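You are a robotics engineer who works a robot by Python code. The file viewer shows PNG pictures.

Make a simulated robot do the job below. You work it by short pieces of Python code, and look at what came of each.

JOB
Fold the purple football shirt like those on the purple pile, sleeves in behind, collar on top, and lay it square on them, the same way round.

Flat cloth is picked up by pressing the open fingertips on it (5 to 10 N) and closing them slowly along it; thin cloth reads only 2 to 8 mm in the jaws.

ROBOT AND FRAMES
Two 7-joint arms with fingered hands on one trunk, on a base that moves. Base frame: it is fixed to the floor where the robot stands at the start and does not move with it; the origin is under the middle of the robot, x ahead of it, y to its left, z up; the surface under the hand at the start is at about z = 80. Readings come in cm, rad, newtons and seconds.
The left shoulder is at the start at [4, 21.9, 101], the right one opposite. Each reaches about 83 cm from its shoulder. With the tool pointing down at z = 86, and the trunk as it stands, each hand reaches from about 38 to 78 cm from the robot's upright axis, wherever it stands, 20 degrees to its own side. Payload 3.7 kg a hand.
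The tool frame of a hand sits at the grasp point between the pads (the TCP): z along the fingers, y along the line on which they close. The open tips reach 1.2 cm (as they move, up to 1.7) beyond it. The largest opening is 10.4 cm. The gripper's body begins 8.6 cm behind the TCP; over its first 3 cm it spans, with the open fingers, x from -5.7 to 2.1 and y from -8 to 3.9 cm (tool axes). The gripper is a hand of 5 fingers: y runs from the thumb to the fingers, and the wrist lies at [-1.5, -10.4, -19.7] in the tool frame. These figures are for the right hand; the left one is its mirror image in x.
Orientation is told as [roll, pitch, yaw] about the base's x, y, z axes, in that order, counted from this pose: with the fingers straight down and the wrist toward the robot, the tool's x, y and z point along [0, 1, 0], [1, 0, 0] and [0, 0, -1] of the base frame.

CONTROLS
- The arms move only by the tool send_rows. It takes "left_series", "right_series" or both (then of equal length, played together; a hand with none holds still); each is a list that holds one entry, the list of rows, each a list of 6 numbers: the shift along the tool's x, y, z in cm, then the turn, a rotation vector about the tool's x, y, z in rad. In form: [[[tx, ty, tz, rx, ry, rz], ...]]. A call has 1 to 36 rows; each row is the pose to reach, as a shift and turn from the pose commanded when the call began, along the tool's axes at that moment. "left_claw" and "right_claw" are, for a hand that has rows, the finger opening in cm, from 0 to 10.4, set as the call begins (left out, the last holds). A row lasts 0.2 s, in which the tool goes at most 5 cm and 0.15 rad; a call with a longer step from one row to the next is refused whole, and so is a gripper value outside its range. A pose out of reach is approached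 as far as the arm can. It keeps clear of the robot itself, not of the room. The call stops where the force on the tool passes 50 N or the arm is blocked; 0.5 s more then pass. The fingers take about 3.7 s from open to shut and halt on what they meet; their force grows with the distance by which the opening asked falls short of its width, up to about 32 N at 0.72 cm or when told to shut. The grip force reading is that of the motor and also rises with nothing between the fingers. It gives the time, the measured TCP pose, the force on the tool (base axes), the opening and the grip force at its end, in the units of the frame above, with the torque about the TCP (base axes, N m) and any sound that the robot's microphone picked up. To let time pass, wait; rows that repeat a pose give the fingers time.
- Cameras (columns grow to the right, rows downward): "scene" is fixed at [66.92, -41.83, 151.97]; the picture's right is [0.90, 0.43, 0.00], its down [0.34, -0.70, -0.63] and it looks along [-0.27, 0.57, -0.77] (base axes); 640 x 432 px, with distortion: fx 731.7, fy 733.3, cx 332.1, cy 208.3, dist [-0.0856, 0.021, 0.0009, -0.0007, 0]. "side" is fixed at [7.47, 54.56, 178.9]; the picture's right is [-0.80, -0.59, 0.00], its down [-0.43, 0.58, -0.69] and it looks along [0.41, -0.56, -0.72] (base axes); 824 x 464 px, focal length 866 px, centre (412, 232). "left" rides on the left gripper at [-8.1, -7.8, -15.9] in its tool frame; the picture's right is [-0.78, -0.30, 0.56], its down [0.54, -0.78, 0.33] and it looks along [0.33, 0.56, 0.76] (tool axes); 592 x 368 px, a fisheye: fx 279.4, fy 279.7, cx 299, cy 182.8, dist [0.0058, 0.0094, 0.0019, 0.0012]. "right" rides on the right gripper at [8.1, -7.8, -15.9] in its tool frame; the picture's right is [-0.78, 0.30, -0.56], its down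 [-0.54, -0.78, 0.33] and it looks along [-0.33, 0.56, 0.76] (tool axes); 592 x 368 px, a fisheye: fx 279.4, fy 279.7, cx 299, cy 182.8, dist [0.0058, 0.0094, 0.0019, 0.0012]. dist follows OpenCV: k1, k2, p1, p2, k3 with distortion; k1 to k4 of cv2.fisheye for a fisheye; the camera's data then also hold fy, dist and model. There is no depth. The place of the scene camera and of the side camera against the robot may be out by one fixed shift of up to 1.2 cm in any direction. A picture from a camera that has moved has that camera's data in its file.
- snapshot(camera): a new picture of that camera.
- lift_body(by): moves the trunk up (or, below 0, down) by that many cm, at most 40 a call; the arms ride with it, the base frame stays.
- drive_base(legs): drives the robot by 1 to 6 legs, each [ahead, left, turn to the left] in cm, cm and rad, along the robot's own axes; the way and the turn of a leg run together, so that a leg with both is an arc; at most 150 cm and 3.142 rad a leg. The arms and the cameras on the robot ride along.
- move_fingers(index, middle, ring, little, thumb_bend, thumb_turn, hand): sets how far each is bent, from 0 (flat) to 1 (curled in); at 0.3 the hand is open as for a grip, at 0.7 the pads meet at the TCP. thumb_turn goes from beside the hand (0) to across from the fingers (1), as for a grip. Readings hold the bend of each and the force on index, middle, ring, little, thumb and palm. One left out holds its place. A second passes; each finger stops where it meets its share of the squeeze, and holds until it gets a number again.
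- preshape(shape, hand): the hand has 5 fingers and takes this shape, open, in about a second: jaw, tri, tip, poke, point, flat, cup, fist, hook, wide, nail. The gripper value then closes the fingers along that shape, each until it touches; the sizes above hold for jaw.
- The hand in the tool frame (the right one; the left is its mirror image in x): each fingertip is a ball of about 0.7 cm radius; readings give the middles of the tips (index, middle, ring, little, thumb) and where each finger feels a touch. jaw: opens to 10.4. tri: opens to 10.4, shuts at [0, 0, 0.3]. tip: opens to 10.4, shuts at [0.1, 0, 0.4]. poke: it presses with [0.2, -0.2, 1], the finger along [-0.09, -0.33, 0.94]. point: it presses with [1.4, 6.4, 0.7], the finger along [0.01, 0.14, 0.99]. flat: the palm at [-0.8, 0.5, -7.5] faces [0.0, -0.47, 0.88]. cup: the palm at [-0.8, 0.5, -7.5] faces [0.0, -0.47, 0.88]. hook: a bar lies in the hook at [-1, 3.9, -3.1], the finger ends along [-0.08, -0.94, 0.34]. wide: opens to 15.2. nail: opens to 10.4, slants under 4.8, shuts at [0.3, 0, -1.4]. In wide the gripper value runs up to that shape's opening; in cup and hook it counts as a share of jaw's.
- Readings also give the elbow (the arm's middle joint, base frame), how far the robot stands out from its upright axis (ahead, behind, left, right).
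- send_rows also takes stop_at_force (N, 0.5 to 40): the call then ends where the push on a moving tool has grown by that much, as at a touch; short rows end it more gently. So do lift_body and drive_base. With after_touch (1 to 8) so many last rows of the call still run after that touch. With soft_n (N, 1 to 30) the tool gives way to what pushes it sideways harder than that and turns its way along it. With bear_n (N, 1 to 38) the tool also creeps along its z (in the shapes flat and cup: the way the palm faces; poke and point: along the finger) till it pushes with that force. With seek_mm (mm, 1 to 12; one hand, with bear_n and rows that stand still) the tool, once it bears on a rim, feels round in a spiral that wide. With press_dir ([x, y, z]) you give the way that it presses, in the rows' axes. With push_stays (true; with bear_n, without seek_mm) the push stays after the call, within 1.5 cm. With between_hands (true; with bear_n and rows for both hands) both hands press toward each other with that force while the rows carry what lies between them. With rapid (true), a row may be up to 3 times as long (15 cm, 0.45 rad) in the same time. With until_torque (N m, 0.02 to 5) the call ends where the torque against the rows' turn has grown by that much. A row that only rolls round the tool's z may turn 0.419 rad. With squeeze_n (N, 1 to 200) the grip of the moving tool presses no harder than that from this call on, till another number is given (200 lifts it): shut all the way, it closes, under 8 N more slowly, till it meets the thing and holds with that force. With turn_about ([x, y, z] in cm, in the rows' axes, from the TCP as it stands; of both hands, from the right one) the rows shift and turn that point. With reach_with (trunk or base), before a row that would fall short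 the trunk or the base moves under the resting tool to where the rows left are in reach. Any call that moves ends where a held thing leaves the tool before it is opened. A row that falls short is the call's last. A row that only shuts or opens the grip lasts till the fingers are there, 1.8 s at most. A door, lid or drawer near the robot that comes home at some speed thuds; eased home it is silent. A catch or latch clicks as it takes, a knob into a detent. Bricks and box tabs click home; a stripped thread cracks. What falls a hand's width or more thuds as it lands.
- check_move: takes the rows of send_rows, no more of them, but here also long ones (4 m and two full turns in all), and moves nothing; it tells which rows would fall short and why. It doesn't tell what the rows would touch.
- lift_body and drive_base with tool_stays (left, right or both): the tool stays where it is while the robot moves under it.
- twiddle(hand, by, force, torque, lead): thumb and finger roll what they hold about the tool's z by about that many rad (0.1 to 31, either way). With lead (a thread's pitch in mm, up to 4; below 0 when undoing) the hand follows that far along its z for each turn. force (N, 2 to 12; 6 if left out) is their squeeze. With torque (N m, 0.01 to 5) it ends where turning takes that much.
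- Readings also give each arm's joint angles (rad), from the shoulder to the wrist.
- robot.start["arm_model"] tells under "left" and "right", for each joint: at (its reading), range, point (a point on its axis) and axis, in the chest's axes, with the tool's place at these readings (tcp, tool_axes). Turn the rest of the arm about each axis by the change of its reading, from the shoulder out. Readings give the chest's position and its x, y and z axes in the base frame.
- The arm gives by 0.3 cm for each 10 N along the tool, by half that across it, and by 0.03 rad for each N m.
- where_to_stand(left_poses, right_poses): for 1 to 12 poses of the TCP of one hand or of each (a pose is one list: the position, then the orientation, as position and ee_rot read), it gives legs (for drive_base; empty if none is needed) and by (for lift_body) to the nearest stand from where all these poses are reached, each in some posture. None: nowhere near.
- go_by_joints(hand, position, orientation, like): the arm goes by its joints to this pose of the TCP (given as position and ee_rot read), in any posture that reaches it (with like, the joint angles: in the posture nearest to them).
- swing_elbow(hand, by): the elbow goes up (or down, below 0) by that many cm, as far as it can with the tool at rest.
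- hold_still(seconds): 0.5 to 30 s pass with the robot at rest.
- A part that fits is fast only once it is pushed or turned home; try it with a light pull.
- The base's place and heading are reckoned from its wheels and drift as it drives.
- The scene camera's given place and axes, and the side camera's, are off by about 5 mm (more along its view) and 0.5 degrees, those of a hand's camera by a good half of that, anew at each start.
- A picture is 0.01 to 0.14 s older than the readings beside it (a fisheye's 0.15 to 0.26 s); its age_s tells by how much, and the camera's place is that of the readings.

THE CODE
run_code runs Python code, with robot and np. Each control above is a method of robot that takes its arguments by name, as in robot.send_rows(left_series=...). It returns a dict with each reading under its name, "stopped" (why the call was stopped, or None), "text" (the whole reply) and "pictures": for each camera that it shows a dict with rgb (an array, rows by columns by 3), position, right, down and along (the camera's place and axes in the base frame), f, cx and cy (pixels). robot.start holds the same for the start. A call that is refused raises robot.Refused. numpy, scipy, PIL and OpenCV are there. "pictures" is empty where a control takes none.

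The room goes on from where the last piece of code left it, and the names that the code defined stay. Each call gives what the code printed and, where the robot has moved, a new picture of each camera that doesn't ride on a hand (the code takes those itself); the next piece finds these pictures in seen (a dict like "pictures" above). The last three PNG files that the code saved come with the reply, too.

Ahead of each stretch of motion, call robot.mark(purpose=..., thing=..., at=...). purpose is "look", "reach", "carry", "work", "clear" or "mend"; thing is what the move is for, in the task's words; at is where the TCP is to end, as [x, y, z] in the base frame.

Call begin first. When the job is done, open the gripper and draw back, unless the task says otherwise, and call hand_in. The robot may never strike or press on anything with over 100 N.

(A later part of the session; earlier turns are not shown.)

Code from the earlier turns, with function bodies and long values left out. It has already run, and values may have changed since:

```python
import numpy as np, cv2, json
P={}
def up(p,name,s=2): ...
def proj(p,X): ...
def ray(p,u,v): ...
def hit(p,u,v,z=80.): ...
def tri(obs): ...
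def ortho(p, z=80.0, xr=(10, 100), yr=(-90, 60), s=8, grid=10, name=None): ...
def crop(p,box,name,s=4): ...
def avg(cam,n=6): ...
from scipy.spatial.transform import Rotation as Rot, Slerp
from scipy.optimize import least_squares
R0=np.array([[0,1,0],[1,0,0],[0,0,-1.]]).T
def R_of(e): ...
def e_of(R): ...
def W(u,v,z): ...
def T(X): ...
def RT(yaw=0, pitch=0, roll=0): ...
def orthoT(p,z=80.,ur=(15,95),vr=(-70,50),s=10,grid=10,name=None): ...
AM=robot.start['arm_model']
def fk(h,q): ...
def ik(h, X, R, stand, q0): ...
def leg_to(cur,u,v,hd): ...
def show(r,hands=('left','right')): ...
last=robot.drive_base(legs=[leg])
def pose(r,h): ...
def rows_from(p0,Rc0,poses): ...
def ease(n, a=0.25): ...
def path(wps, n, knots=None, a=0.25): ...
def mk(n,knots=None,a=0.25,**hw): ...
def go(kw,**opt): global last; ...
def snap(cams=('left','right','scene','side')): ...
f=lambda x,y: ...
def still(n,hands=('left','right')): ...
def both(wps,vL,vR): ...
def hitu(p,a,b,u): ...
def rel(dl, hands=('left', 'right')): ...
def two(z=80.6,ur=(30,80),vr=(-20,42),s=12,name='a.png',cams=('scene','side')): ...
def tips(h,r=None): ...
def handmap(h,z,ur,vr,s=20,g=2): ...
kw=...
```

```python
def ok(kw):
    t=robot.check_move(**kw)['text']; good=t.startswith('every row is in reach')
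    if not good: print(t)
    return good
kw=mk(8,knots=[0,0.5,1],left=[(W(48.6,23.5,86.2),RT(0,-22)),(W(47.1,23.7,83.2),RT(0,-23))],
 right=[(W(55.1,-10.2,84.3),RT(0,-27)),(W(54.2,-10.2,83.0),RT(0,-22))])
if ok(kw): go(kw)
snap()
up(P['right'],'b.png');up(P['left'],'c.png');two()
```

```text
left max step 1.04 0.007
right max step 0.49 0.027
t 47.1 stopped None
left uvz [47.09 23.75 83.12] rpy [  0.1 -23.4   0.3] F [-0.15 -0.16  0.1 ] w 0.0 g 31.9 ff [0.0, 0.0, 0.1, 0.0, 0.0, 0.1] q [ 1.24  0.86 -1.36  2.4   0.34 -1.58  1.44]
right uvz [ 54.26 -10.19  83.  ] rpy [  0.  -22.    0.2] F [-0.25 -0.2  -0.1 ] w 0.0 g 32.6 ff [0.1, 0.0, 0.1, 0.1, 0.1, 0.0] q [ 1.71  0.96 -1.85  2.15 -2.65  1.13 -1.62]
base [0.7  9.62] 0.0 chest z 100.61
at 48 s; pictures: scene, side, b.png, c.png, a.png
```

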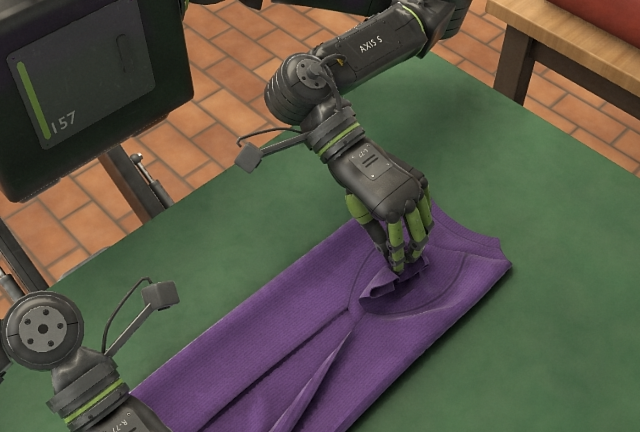

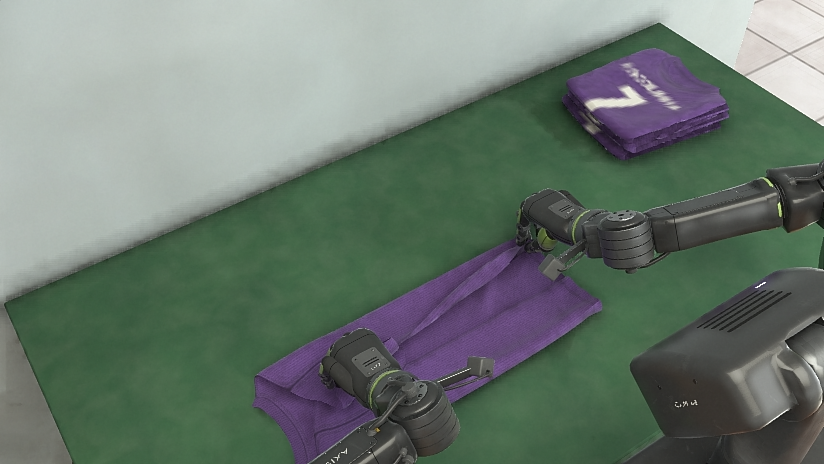

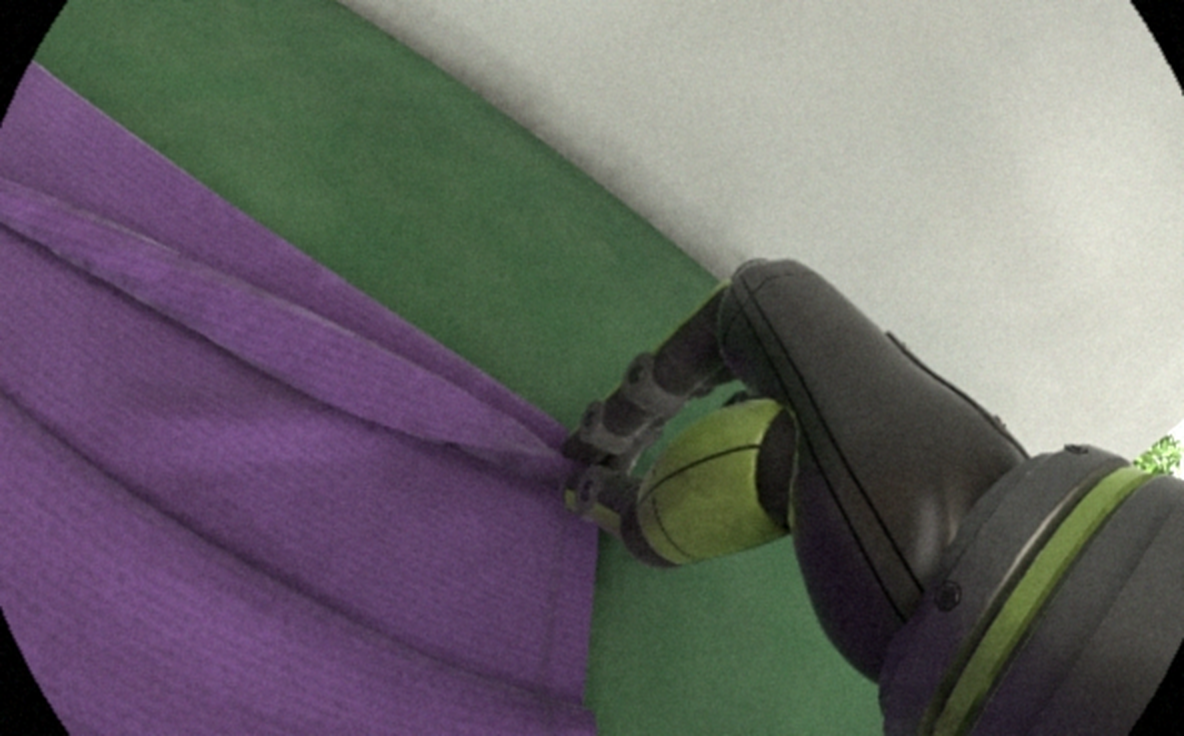

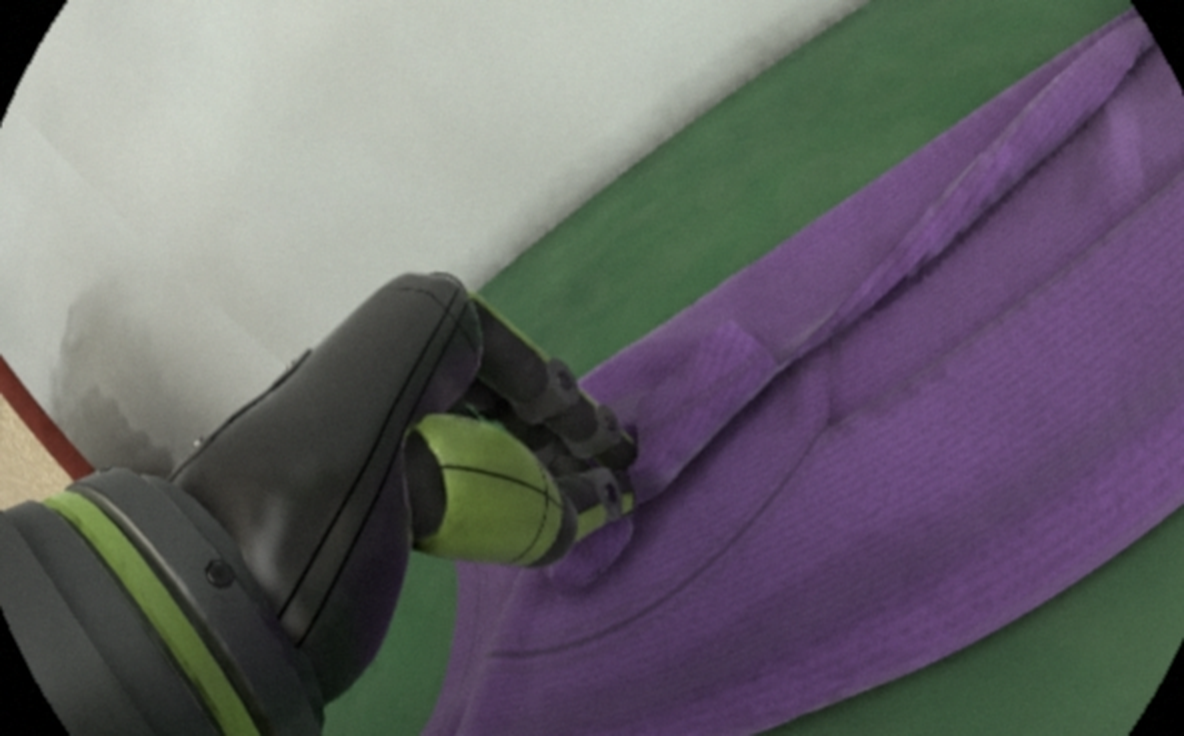

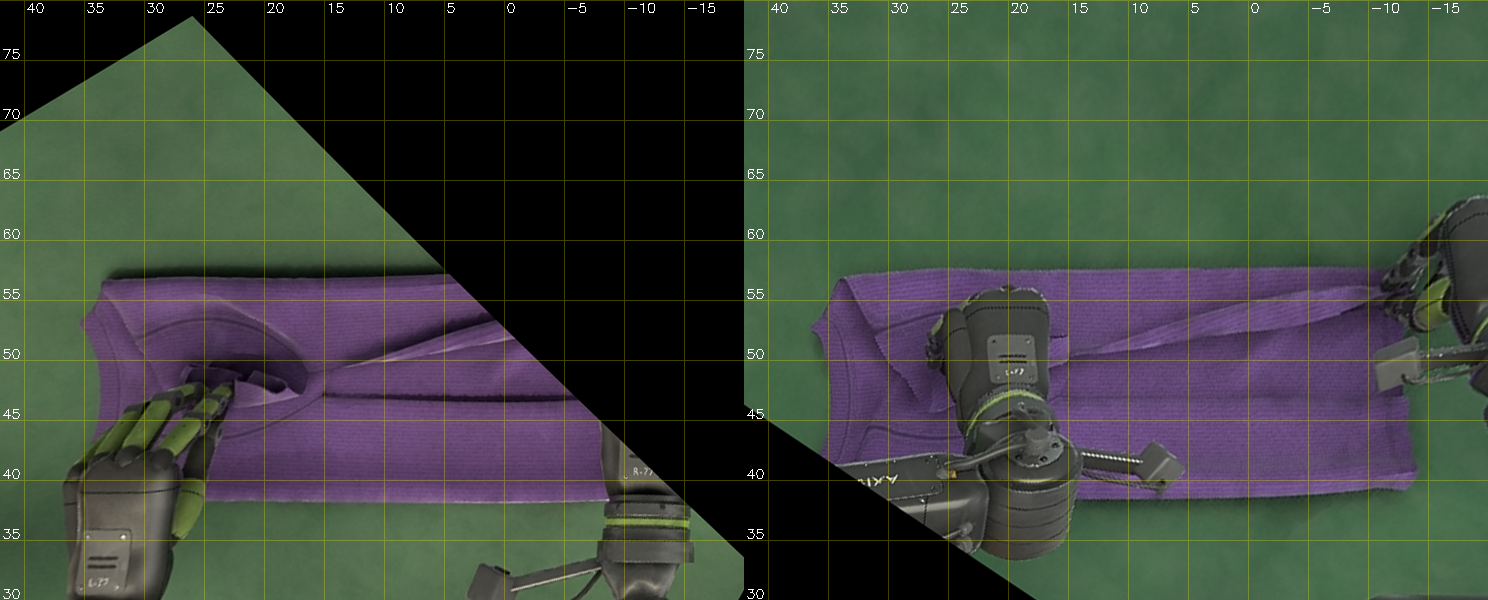

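```python
robot.mark(purpose='clear',thing='far sleeve and side of the shirt',at=W(43,23.7,86).tolist())
go(rel([(0,0,0.05),(0,0,0.1),(0,0,0.2),(0,0,0.3),(0,0,0.35),(0,0,0.4)]),left_claw=4.0,right_claw=4.0)
snap()
print(tips('left'),tips('right'))
up(P['right'],'b.png');up(P['left'],'c.png');crop(P['scene'],(240,160,580,432),'a.png',4)
```

```text
t 50.0 stopped None
left uvz [47.07 23.75 83.58] rpy [  0.1 -23.4   0.3] F [-0.26  0.12  0.  ] w 4.03 g 0.0 ff [0.0, 0.0, 0.1, 0.1, 0.0, 0.0] q [ 1.25  0.86 -1.36  2.41  0.35 -1.59  1.43]
right uvz [ 54.24 -10.16  83.39] rpy [  0.  -22.1   0.2] F [-0.24 -0.51 -0.4 ] w 4.12 g 0.1 ff [0.1, 0.1, 0.0, 0.0, 0.0, 0.0] q [ 1.71  0.96 -1.84  2.15 -2.64  1.14 -1.62]
base [0.7  9.62] 0.0 chest z 100.61
[[49.65 23.16 84.27]
 [49.75 24.87 84.29]
 [49.53 26.61 84.68]
 [49.33 28.06 85.88]
 [44.62 23.73 82.2 ]] [[ 56.96  -9.48  84.06]
 [ 56.84 -11.24  83.98]
 [ 56.84 -12.9   84.45]
 [ 56.45 -14.49  85.72]
 [ 51.77 -10.17  82.14]]
at 50 s; pictures: scene, side, b.png, c.png, a.png
```

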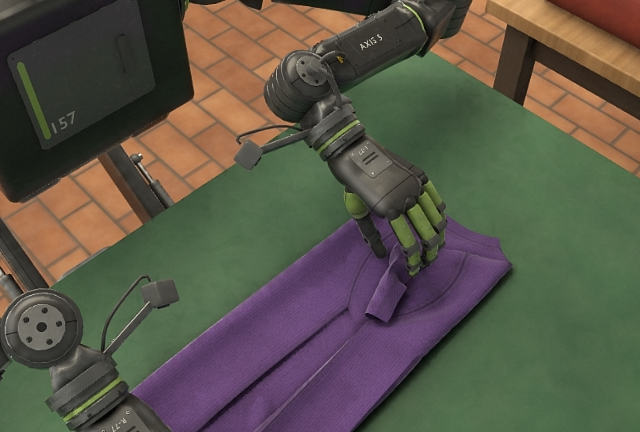

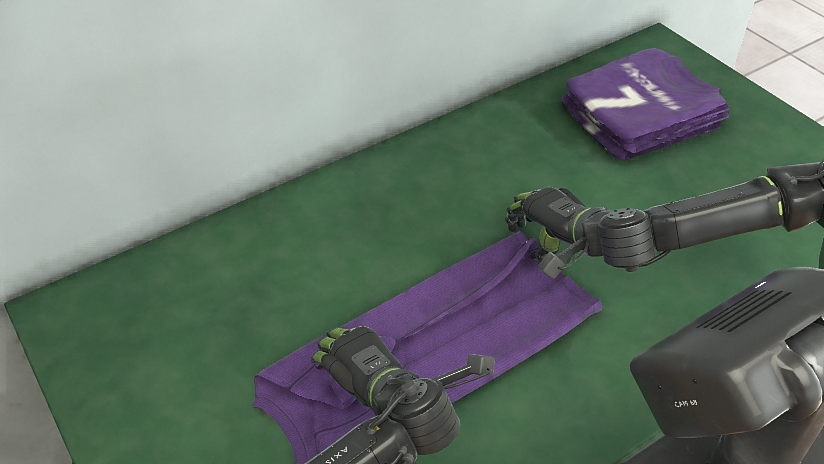

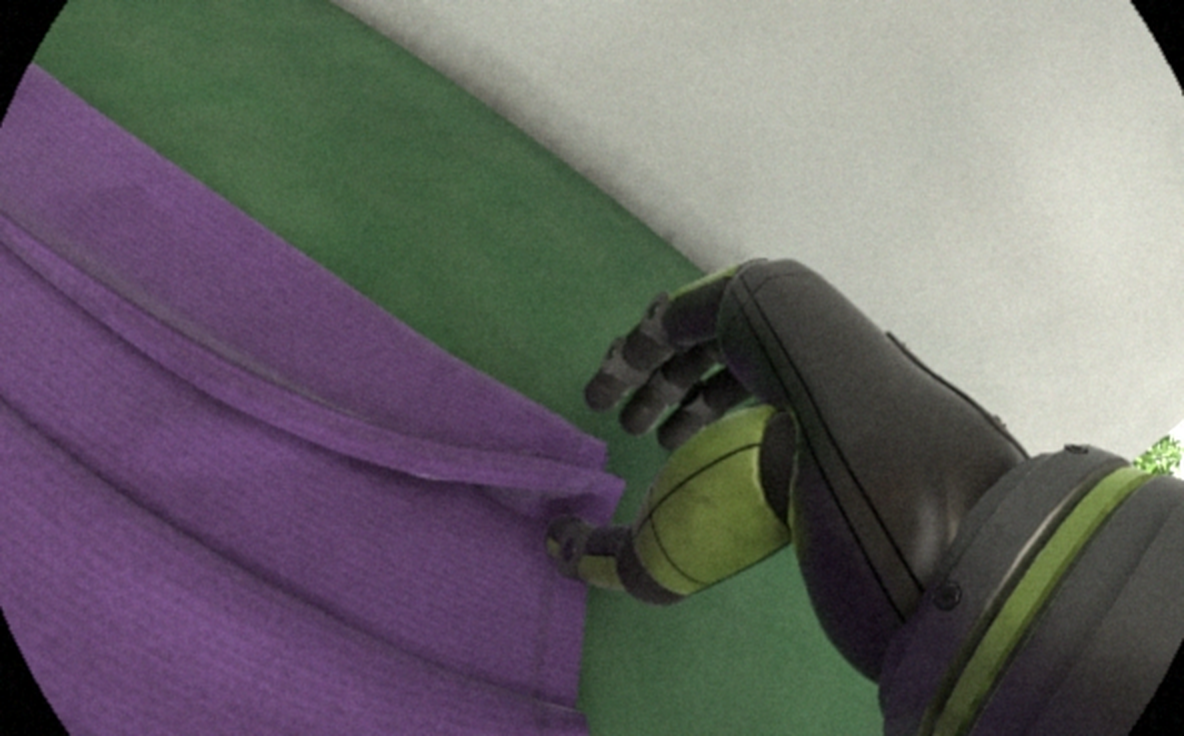

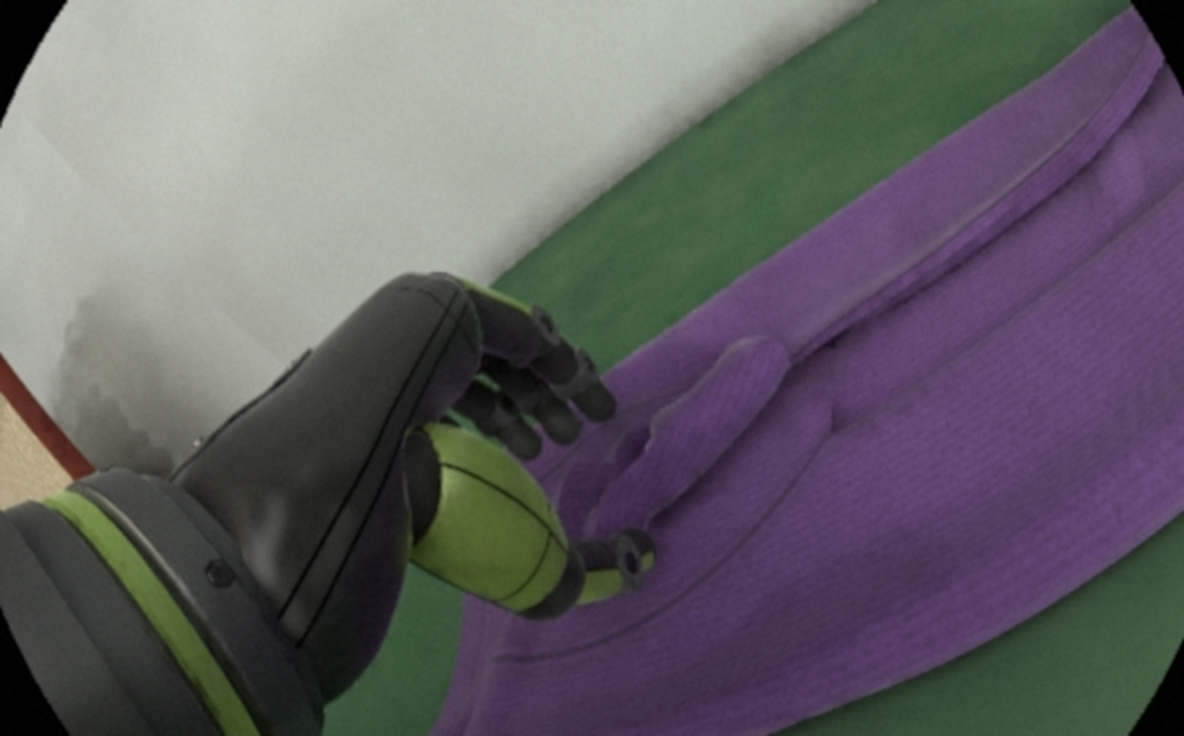

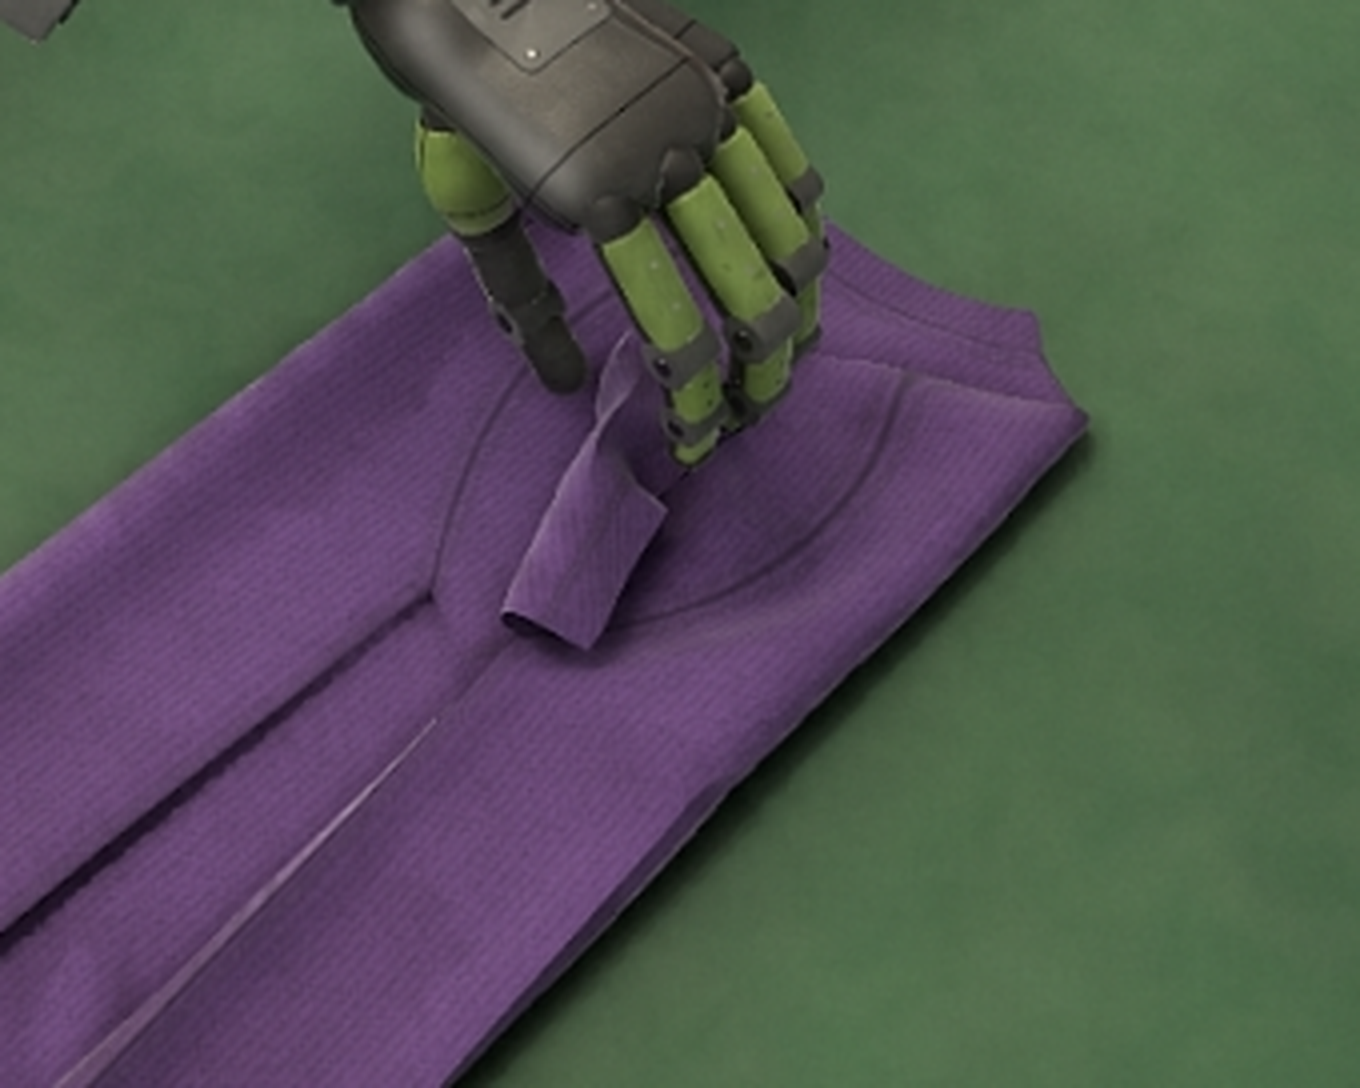

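```python
robot.mark(purpose='work',thing='curled cuff and side edge of the shirt',at=W(40.5,21.3,83).tolist())
kw=mk(22,knots=[0,0.22,0.36,0.58,0.78,1],a=0.1,
 left=[(W(48.8,22.2,84.2),RT(0,-2)),(W(48.8,21.3,82.9),RT(0,9)),(W(44.6,21.3,82.8),RT(0,10)),(W(40.6,21.3,83.1),RT(0,10)),(W(40.0,21.3,89),RT(0,8))],
 right=[(W(54.6,-9.5,84.2),RT(0,-2)),(W(54.2,-9.0,83.5),RT(0,9)),(W(50.6,-9.0,83.2),RT(0,10)),(W(47.2,-9.0,83.3),RT(0,10)),(W(46.0,-10,89.5),RT(0,8))])
if ok(kw): go(kw)
snap()
up(P['right'],'b.png');up(P['left'],'c.png');two()
```

```text
left max step 1.67 0.086
right max step 1.81 0.084
t 55.2 stopped None
left uvz [40.01 21.34 89.05] rpy [-0.2  8.2 -0.1] F [ 0.03  0.22 -0.2 ] w 4.03 g 0.0 ff [0.0, 0.0, 0.0, 0.1, 0.0, 0.0] q [ 1.63  0.74 -1.26  2.23  1.31 -1.76  1.42]
right uvz [46.   -9.99 89.53] rpy [-0.1  8.3 -0.2] F [0.32 0.01 0.2 ] w 4.12 g 0.1 ff [0.0, 0.0, 0.0, 0.0, 0.0, 0.0] q [ 2.01  0.92 -1.75  2.04 -1.72  1.39 -2.  ]
base [0.69 9.61] 0.0 chest z 100.47
at 55 s; pictures: scene, side, b.png, c.png, a.png
```

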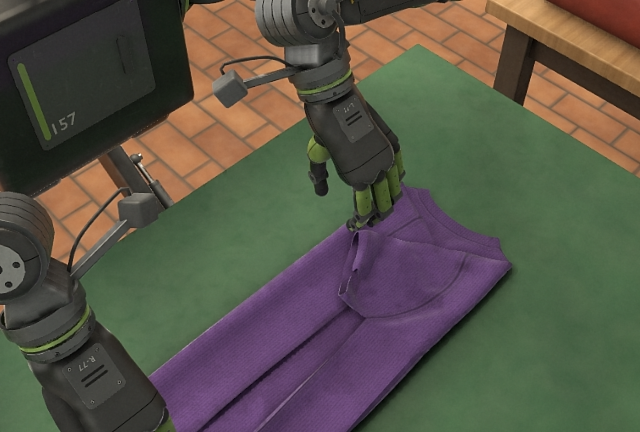

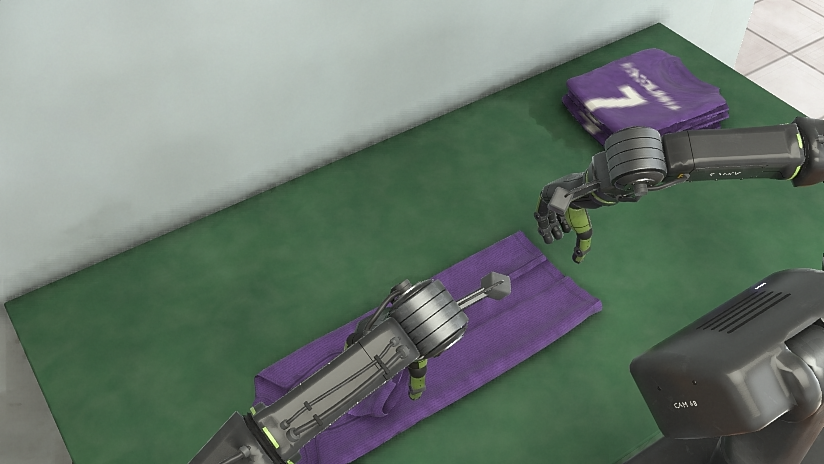

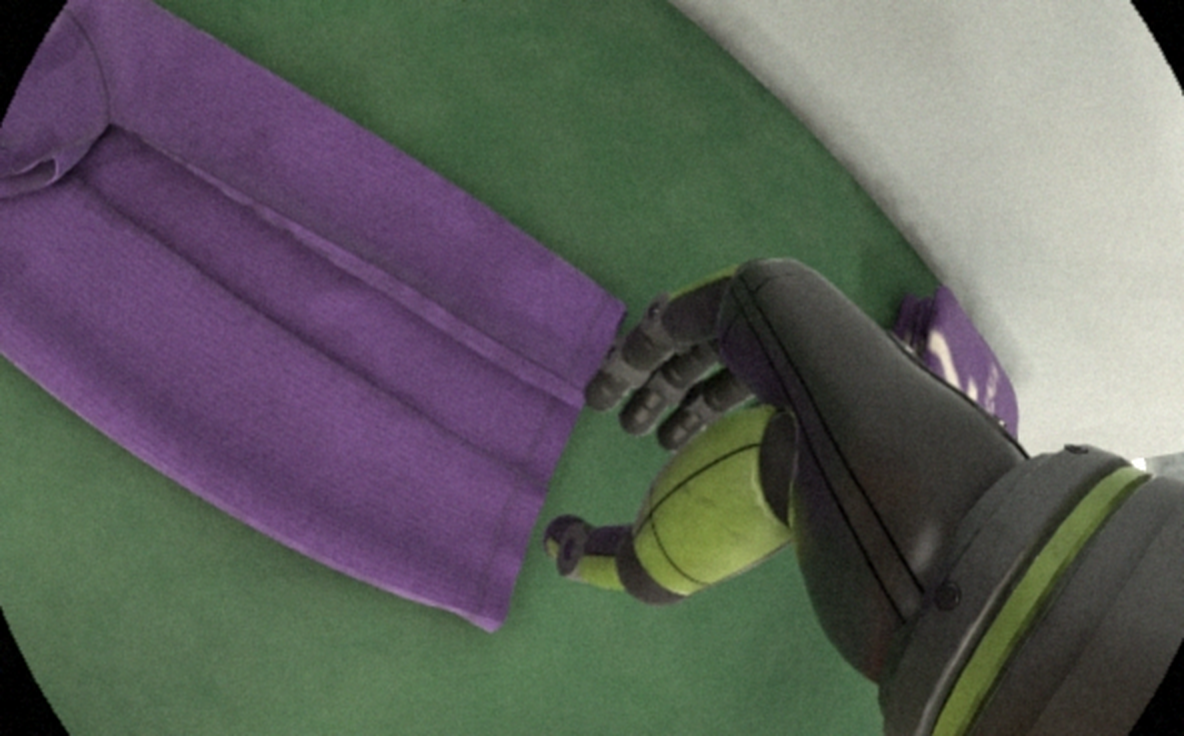

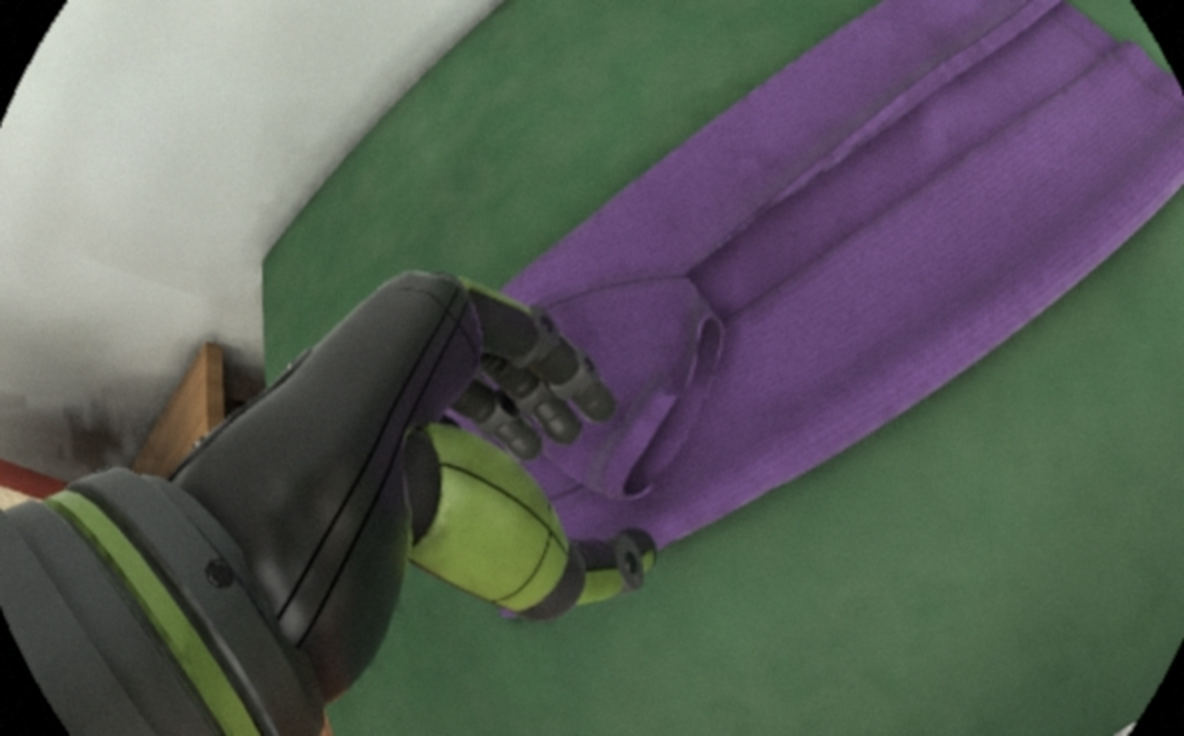

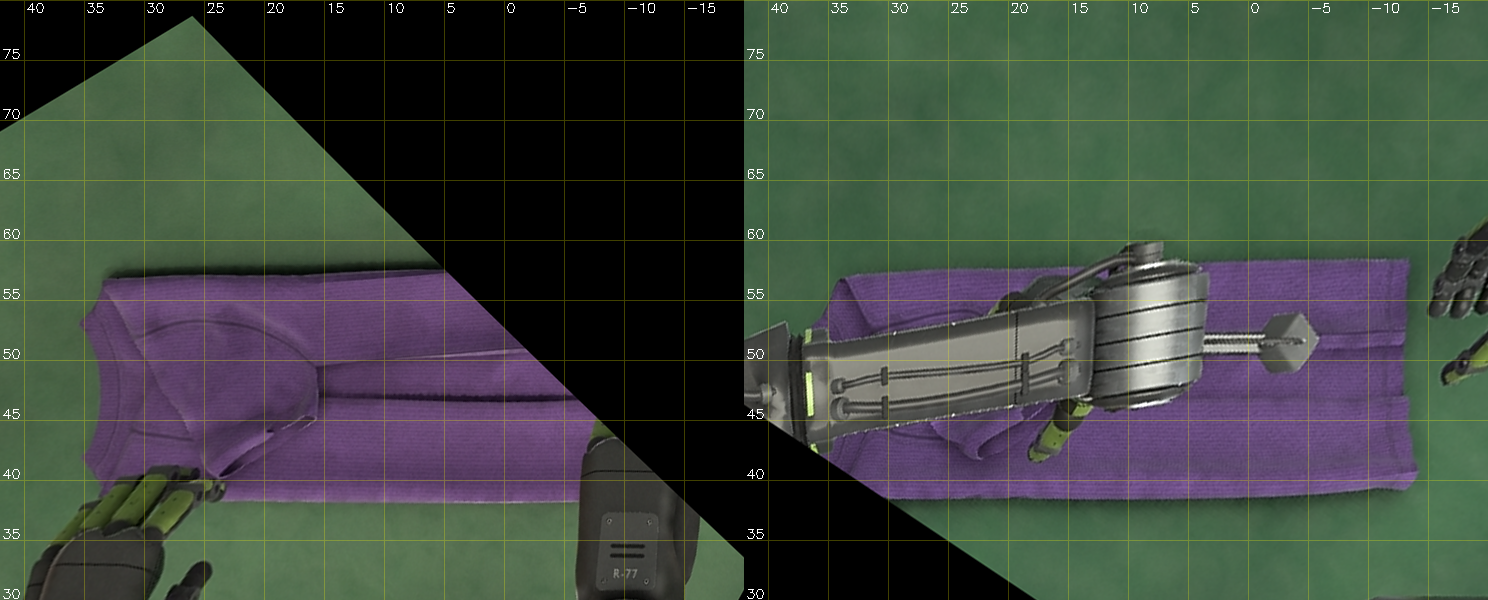

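```python
def rod(a,t):
    K=np.array([[0,-a[2],a[1]],[a[2],0,-a[0]],[-a[1],a[0],0]]); return np.eye(3)+np.sin(t)*K+(1-np.cos(t))*K@K
AMp={h:dict(p=np.array(AM[h]['point']),a=np.array([np.array(a)/np.linalg.norm(a) for a in AM[h]['axis']]),at=np.array(AM[h]['at']),tcp=np.array(AM[h]['tcp']),ta=np.array(AM[h]['tool_axes']).T,rg=np.array(AM[h]['range'])) for h in AM}
def fk(h,q):
    m=AMp[h]; R=np.eye(3); t=np.zeros(3); pts=np.zeros((7,3))
    for i in range(7):
        p=m['p'][i]; pts[i]=R@p+t; Ri=rod(m['a'][i],q[i]-m['at'][i]); t=R@(p-Ri@p)+t; R=R@Ri
    return R@m['tcp']+t,R@m['ta'],pts
def fkT(h,q,stand):  # table frame
    x,R,pts=fk(h,q); Rb=rod([0,0,1],np.radians(stand[2])); c=np.array([stand[0],stand[1],stand[3]])
    return Rb@x+c,Rb@R,pts@Rb.T+c
def spheres(h,x,R,pts):
    s=1 if h=='right' else -1
    loc=np.array([[0,0,-1,1.6],[-2.5*s,1.5,-3,2.6],[-1.6*s,3,-7.5,3.6],[0,-3.5,-6,2.4],[-1.6*s,-1.5,-11,4.0],[-1.5*s,-6,-14.5,4.2],[8.1*s,-7.8,-15.9,3.0],[4.5*s,-7.8,-16,1.5],[-1.5*s,-10.4,-19.7,6.0]])
    A=[np.c_[loc[:,:3]@R.T+x,loc[:,3]]]
    el,wr,sh=pts[3],pts[5],pts[1]
    A.append(np.array([np.r_[el+(wr-el)*t,r] for t,r in [(0,6),(0.25,4.8),(0.5,4.5),(0.75,4.5)]]+[np.r_[sh+(el-sh)*t,5.2] for t in (0.4,0.7)]))
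    return np.vstack(A)
def clear(A,B): return (np.linalg.norm(A[:,None,:3]-B[None,:,:3],axis=2)-A[:,None,3]-B[None,:,3])
def Rt(yaw,pitch=0,roll=0): return Rot.from_euler('xyz',[roll,pitch,yaw],degrees=True).as_matrix()@R0
def eul(R): return Rot.from_matrix(R@R0.T).as_euler('xyz',degrees=True)
def solve2(XL,RL,XR,RR,stand,q0L,q0R,w=3.0,marg=0.15,cl=2.0):
    lo=np.r_[AMp['left']['rg'][:,0],AMp['right']['rg'][:,0]]+marg; hi=np.r_[AMp['left']['rg'][:,1],AMp['right']['rg'][:,1]]-marg
    lo[3]=lo[10]=0.45; hi[3]=hi[10]=2.45
    q0=np.clip(np.r_[q0L,q0R],lo+1e-3,hi-1e-3)
    def f(q):
        a=fkT('left',q[:7],stand);b=fkT('right',q[7:],stand)
        A=spheres('left',*a);B=spheres('right',*b)
        c=np.minimum(clear(A,B).min(1)-cl,0)
        return np.r_[3*(a[0]-XL),3*(b[0]-XR),w*Rot.from_matrix(a[1]@RL.T).as_rotvec(),w*Rot.from_matrix(b[1]@RR.T).as_rotvec(),c,0.1*(q-q0)]
    s=least_squares(f,q0,bounds=(lo,hi),max_nfev=40); q=s.x
    a=fkT('left',q[:7],stand);b=fkT('right',q[7:],stand)
    return q,a,b,clear(spheres('left',*a),spheres('right',*b)).min()
def rep(tag,XL,XR,res):
    q,a,b,c=res
    print(tag,'| L err %.1f rpy'%np.linalg.norm(a[0]-XL),eul(a[1]).round(0),'| R err %.1f rpy'%np.linalg.norm(b[0]-XR),eul(b[1]).round(0),'| clr %.1f'%c,'qL',q[:7].round(1),'qR',q[7:].round(1))
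qL=np.array(last['left_joint angles']);qR=np.array(last['right_joint angles'])
qRf=qR+np.array([0,0,0,0,np.pi,0,np.pi]); qRf[5]*=-1
import time; t0=time.time()
for name,qr in (('cur',qR),('flip',qRf)):
  for far in ('left','right'):
    print('---',name,'far',far)
    for v,z in [(-10,82),(10,100),(31,83)]:
        XL=np.array([54.5 if far=='left' else 42,v,z]);XR=np.array([42 if far=='left' else 54.5,v,z])
        rep((v,z),XL,XR,solve2(XL,Rt(-90),XR,Rt(90),(0.7,9.6,0,101),qL,qr))
print(time.time()-t0)
```

```text
--- cur far left
(-10, 82) | L err 0.0 rpy [  6.  -8. -85.] | R err 0.0 rpy [-22.   3.  60.] | clr 1.8 qL [ 1.6 -0.1 -1.6  0.9  1.9 -0.8 -0.6] qR [ 2.3  1.  -2.4  2.3 -2.   0.7 -2.9]
(10, 100) | L err 0.0 rpy [  0.  -0. -90.] | R err 0.0 rpy [-4. -2. 64.] | clr 3.7 qL [ 1.7  0.2 -1.1  1.   1.9 -1.6 -0.7] qR [ 1.7  0.5 -1.1  1.9 -1.6  1.4 -2.9]
(31, 83) | L err 0.0 rpy [  0.   0. -90.] | R err 0.0 rpy [-8. -5. 80.] | clr 3.7 qL [ 1.3  0.7 -1.1  1.2  1.9 -1.5 -1.1] qR [ 1.9 -0.1 -1.9  1.5 -1.6  0.6 -2.9]
--- cur far right
(-10, 82) | L err 0.1 rpy [ -8. -27. -83.] | R err 0.1 rpy [ 2. -1. 33.] | clr 1.6 qL [ 1.1  0.1 -1.1  1.6  1.5 -0.8 -0.3] qR [ 1.8  0.9 -1.9  1.7 -1.6  0.8 -2.9]
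(10, 100) | L err 0.0 rpy [  7. -22. -73.] | R err 0.0 rpy [-17. -30.  63.] | clr 1.7 qL [ 1.5  0.7 -1.1  2.1  1.6 -1.   0.1] qR [ 1.9  0.7 -1.6  1.9 -1.9  0.5 -2.8]
(31, 83) | L err 0.0 rpy [  2.   2. -72.] | R err 0.1 rpy [ -5. -28.  68.] | clr 1.5 qL [ 1.3  1.2 -1.2  2.   1.8 -1.2 -0.5] qR [ 1.5  0.1 -1.6  1.3 -2.   0.4 -2.8]
--- flip far left
(-10, 82) | L err 0.0 rpy [  2.  -1. -89.] | R err 0.0 rpy [-0.  0. 90.] | clr 3.0 qL [ 1.5 -0.2 -1.5  0.6  1.9 -1.1 -0.8] qR [ 1.6  1.1 -1.5  1.9  2.1 -1.2 -0.9]
(10, 100) | L err 0.0 rpy [  0.  -0. -90.] | R err 0.0 rpy [-0.  0. 90.] | clr 3.4 qL [ 1.7  0.2 -1.1  1.   1.9 -1.6 -0.7] qR [ 1.8  0.5 -1.2  1.6  2.  -1.4 -0.3]
(31, 83) | L err 0.0 rpy [  0.   0. -90.] | R err 0.0 rpy [-0. -0. 90.] | clr 3.4 qL [ 1.4  0.7 -1.1  1.2  1.9 -1.5 -1.1] qR [ 1.6 -0.1 -1.6  1.3  1.7 -0.9 -0.2]
--- flip far right
(-10, 82) | L err 0.0 rpy [  0.  -0. -90.] | R err 0.0 rpy [-0.  0. 90.] | clr 3.4 qL [ 1.3 -0.1 -1.3  1.4  1.4 -1.2 -0.2] qR [ 1.6  0.7 -1.6  1.2  2.2 -1.3 -1.2]
(10, 100) | L err 0.1 rpy [  8. -18. -78.] | R err 0.0 rpy [-20. -26.  70.] | clr 1.5 qL [ 1.5  0.6 -0.9  2.   1.6 -1.2 -0. ] qR [ 1.9  0.7 -1.6  1.8  1.5 -0.6  0.1]
(31, 83) | L err 0.0 rpy [ 10.   3. -77.] | R err 0.0 rpy [-16. -33.  76.] | clr 1.5 qL [ 1.3  1.2 -1.2  2.1  1.7 -1.1 -0.6] qR [ 1.3  0.1 -1.5  1.4  0.9 -0.4  0.2]
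3.9839282035827637
at 55 s; pictures: none, as the robot has not moved
```

```python
for name,qr in (('cur',qR),('flip',qRf)):
  for stand in [(2,-50,0,101),(2,-55,-20,101),(2,-45,-20,101),(2,-60,-35,101)]:
    print('---',name,stand)
    for v,z,c in [(-63,110,69.2),(-40,88.5,70.7)]:
        XL=np.array([c+5.8,v,z]);XR=np.array([c-5.8,v,z])
        rep((v,z),XL,XR,solve2(XL,Rt(-95),XR,Rt(85),stand,qL,qr))
print('parallel')
for stand in [(2,-45,-30,101),(2,-35,-40,101),(2,-45,-45,101)]:
    print('---',stand)
    for v,z,c in [(-63,110,69.2),(-40,88.5,70.7)]:
        XL=np.array([c+5.8,v,z]);XR=np.array([c-5.8,v,z])
        rep((v,z),XL,XR,solve2(XL,Rt(-95,-20),XR,Rt(-60,-20),stand,qL,qR))
```

```text
--- cur (2, -50, 0, 101)
(-63, 110) | L err 0.1 rpy [ 35. -37. -76.] | R err 0.0 rpy [-28. -32.  52.] | clr 1.8 qL [ 1.9 -0.1 -1.9  0.5 -0.3  0.4  1.9] qR [ 2.4  0.7 -2.1  1.7 -1.7  0.4 -2.9]
(-40, 88.5) | L err 0.0 rpy [ 30. -14. -83.] | R err 0.0 rpy [-23. -25.  72.] | clr 1.8 qL [ 1.7  0.2 -1.8  0.5 -0.5  0.9  1.5] qR [ 2.   0.1 -2.2  1.3 -1.7 -0.  -2.9]
--- cur (2, -55, -20, 101)
(-63, 110) | L err 0.1 rpy [ 25. -14. -83.] | R err 0.0 rpy [-20. -25.  78.] | clr 2.4 qL [ 2.   0.3 -1.5  0.5  2.  -1.1 -1. ] qR [ 2.1 -0.1 -2.4  0.5 -2.7 -1.1 -1.5]
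(-40, 88.5) | L err 0.0 rpy [ 19.   0. -83.] | R err 0.6 rpy [-36. -46.  75.] | clr 3.7 qL [ 1.6  0.8 -1.2  0.8  1.8 -1.3 -1.3] qR [ 1.3 -0.3 -1.5  1.  -0.6 -0.1  1.5]
--- cur (2, -45, -20, 101)
(-63, 110) | L err 0.1 rpy [ 29. -26. -85.] | R err 0.0 rpy [-40. -29.  52.] | clr 2.0 qL [ 2.1  0.2 -2.2  0.6 -0.3  0.7  2. ] qR [ 2.3  0.3 -2.1  1.4 -1.7  0.2 -2.9]
(-40, 88.5) | L err 0.0 rpy [ 30. -32. -69.] | R err 0.1 rpy [-26. -29.  74.] | clr 1.5 qL [ 1.9  0.9 -2.2  1.4  0.9  0.1  0.4] qR [ 1.9 -0.2 -2.2  1.  -2.5 -0.3 -2.1]
--- cur (2, -60, -35, 101)
(-63, 110) | L err 0.0 rpy [ 14.  -6. -88.] | R err 0.1 rpy [-38. -33.  72.] | clr 4.0 qL [ 2.   0.6 -1.   0.5  1.5 -1.6 -1.1] qR [ 2.  -0.3 -1.6  0.8 -0.6  0.5  2. ]
(-40, 88.5) | L err 0.0 rpy [ 53.  20. -58.] | R err 13.3 rpy [-93.   7. 109.] | clr 2.7 qL [ 1.8  1.4 -1.8  1.7  0.9 -1.1 -0.5] qR [ 1.2 -0.3 -1.6  1.3 -1.1  0.1  0.6]
--- flip (2, -50, 0, 101)
(-63, 110) | L err 0.1 rpy [ 26. -46. -72.] | R err 0.0 rpy [-14. -17.  87.] | clr 1.6 qL [ 1.9 -0.1 -1.9  0.5 -0.   0.4  1.8] qR [ 1.9  0.4 -1.4  0.6  2.3 -1.5 -1.2]
(-40, 88.5) | L err 0.0 rpy [ 29. -12. -82.] | R err 0.2 rpy [-22. -26.  77.] | clr 1.9 qL [ 1.7  0.2 -2.2  0.5 -0.1  0.9  1.4] qR [ 2.   0.1 -2.3  1.3  1.   0.2  0.8]
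--- flip (2, -55, -20, 101)
(-63, 110) | L err 0.0 rpy [ 25. -16. -86.] | R err 0.0 rpy [-23. -16.  72.] | clr 1.9 qL [ 1.9  0.3 -1.3  0.5  1.9 -1.2 -1.1] qR [ 2.  -0.1 -1.7  0.6  2.5 -1.  -1.1]
(-40, 88.5) | L err 0.0 rpy [ 17.   0. -85.] | R err 0.7 rpy [-38. -44.  78.] | clr 4.3 qL [ 1.6  0.8 -1.2  0.7  1.8 -1.3 -1.3] qR [ 1.3 -0.3 -1.5  1.  -0.1 -0.   1. ]
--- flip (2, -45, -20, 101)
(-63, 110) | L err 0.0 rpy [ 27. -25. -84.] | R err 0.0 rpy [-26. -12.  72.] | clr 1.9 qL [ 2.   0.2 -2.   0.5 -0.5  0.8  2. ] qR [ 2.   0.1 -1.6  0.6  2.4 -1.2 -1.2]
(-40, 88.5) | L err 0.0 rpy [ 14.  -1. -88.] | R err 0.0 rpy [-21. -17.  75.] | clr 2.0 qL [ 1.8  0.5 -2.2  0.5 -0.4  1.2  1.7] qR [ 1.6 -0.3 -1.5  0.7  2.1 -0.7 -1. ]
--- flip (2, -60, -35, 101)
(-63, 110) | L err 0.0 rpy [ 14.  -6. -87.] | R err 0.1 rpy [-37. -33.  72.] | clr 4.0 qL [ 1.9  0.6 -0.9  0.5  1.5 -1.7 -1. ] qR [ 2.  -0.3 -1.6  0.8 -0.6  0.5  2. ]
(-40, 88.5) | L err 0.0 rpy [ 48.  16. -58.] | R err 13.3 rpy [-84.  -9. 109.] | clr 3.0 qL [ 1.9  1.4 -1.8  1.7  1.  -1.1 -0.5] qR [ 1.2 -0.3 -1.5  1.3 -0.5  0.1  0.3]
parallel
--- (2, -45, -30, 101)
(-63, 110) | L err 0.0 rpy [ 20. -39. -86.] | R err 0.0 rpy [ 18. -25. -48.] | clr 3.7 qL [ 2.2  0.5 -2.4  0.9  0.3  0.6  1.6] qR [ 2.1 -0.3 -1.6  0.9 -2.2  1.3 -1.6]
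(-40, 88.5) | L err 0.0 rpy [ 11. -20. -85.] | R err 0.3 rpy [ 59. -15. -18.] | clr 8.0 qL [ 1.4  1.  -1.2  0.9  2.2 -1.1 -1.3] qR [ 1.4 -0.3 -1.6  1.  -2.7  0.4 -1.1]
--- (2, -35, -40, 101)
(-63, 110) | L err 0.1 rpy [ 17. -37. -88.] | R err 0.0 rpy [ 20. -30. -48.] | clr 3.4 qL [ 2.1  0.5 -2.3  0.7 -0.   0.7  1.9] qR [ 2.  -0.3 -1.6  0.8 -2.2  1.1 -1.7]
(-40, 88.5) | L err 0.0 rpy [ 10. -19. -83.] | R err 0.7 rpy [ 61. -17. -25.] | clr 8.8 qL [ 1.4  1.2 -1.2  1.1  2.1 -0.9 -1. ] qR [ 1.4 -0.3 -1.5  1.  -2.7  0.2 -1.2]
--- (2, -45, -45, 101)
(-63, 110) | L err 0.0 rpy [  7. -25. -90.] | R err 0.1 rpy [ 36. -34. -38.] | clr 9.1 qL [ 1.8  0.7 -0.9  0.6  1.7 -1.4 -0.9] qR [ 2.  -0.3 -1.6  1.  -2.3  0.7 -1.4]
(-40, 88.5) | L err 0.0 rpy [ 36.  -1. -61.] | R err 9.0 rpy [113.  47. -13.] | clr 5.2 qL [ 1.8  1.5 -1.7  1.7  1.1 -1.  -0.1] qR [ 1.3 -0.3 -1.6  1.2 -2.2  0.2 -0.4]
at 55 s; pictures: none, as the robot has not moved
```

```python
stand=(0.7,9.6,0,100.6)
XL=np.array([54.7,-9.5,92]);XR=np.array([42.7,-9.5,92])
res=solve2(XL,Rt(-90),XR,Rt(90),stand,qL,np.array([1.7,1.0,-1.4,1.9,2.0,-1.3,-0.8]),w=10); rep('pre',XL,XR,res)
qRt=res[0][7:]
A=spheres('left',*fkT('left',qL,stand))
for s in np.linspace(0,1,11):
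    x,R,pts=fkT('right',qR+(qRt-qR)*s,stand); B=spheres('right',x,R,pts)
    print(round(s,1),x,'low',(B[:,2]-B[:,3]).min().round(1),'clr to left',clear(A,B).min().round(1))
# chest front / bottom
snap(('scene','side'))
crop(P['side'],(600,230,824,464),'a.png',4); crop(P['scene'],(0,0,260,260),'b.png',4)
print(T(tri([(P['side'],631,360),(P['scene'],8,198)])[0]))
```

```text
pre | L err 0.0 rpy [  2.  -2. -89.] | R err 0.0 rpy [-0.  0. 90.] | clr 2.9 qL [ 1.8 -0.3 -1.6  0.6  2.1 -1.2 -0.8] qR [ 1.7  1.  -1.4  1.8  2.2 -1.4 -0.8]
0.0 [45.91 -9.51 89.88] low 89.3 clr to left 10.3
0.1 [41.98 -0.29 91.99] low 90.2 clr to left 11.2
0.2 [40.21  6.52 99.17] low 95.0 clr to left 7.6
0.3 [ 42.28   9.02 108.49] low 98.2 clr to left 5.4
0.4 [ 48.01   6.85 116.01] low 97.9 clr to left 10.0
0.5 [ 55.37   1.38 118.59] low 97.7 clr to left 15.7
0.6 [ 61.4   -4.9  115.21] low 97.5 clr to left 20.1
0.7 [ 63.45  -9.55 107.5 ] low 97.2 clr to left 22.4
0.8 [ 60.32 -11.31  98.87] low 97.0 clr to left 22.7
0.9 [ 52.67 -10.66  92.96] low 92.2 clr to left 20.4
1.0 [42.7 -9.5 92. ] low 91.4 clr to left 17.0
[22.8  -4.39 95.44]
at 55 s; pictures: a.png, b.png
```

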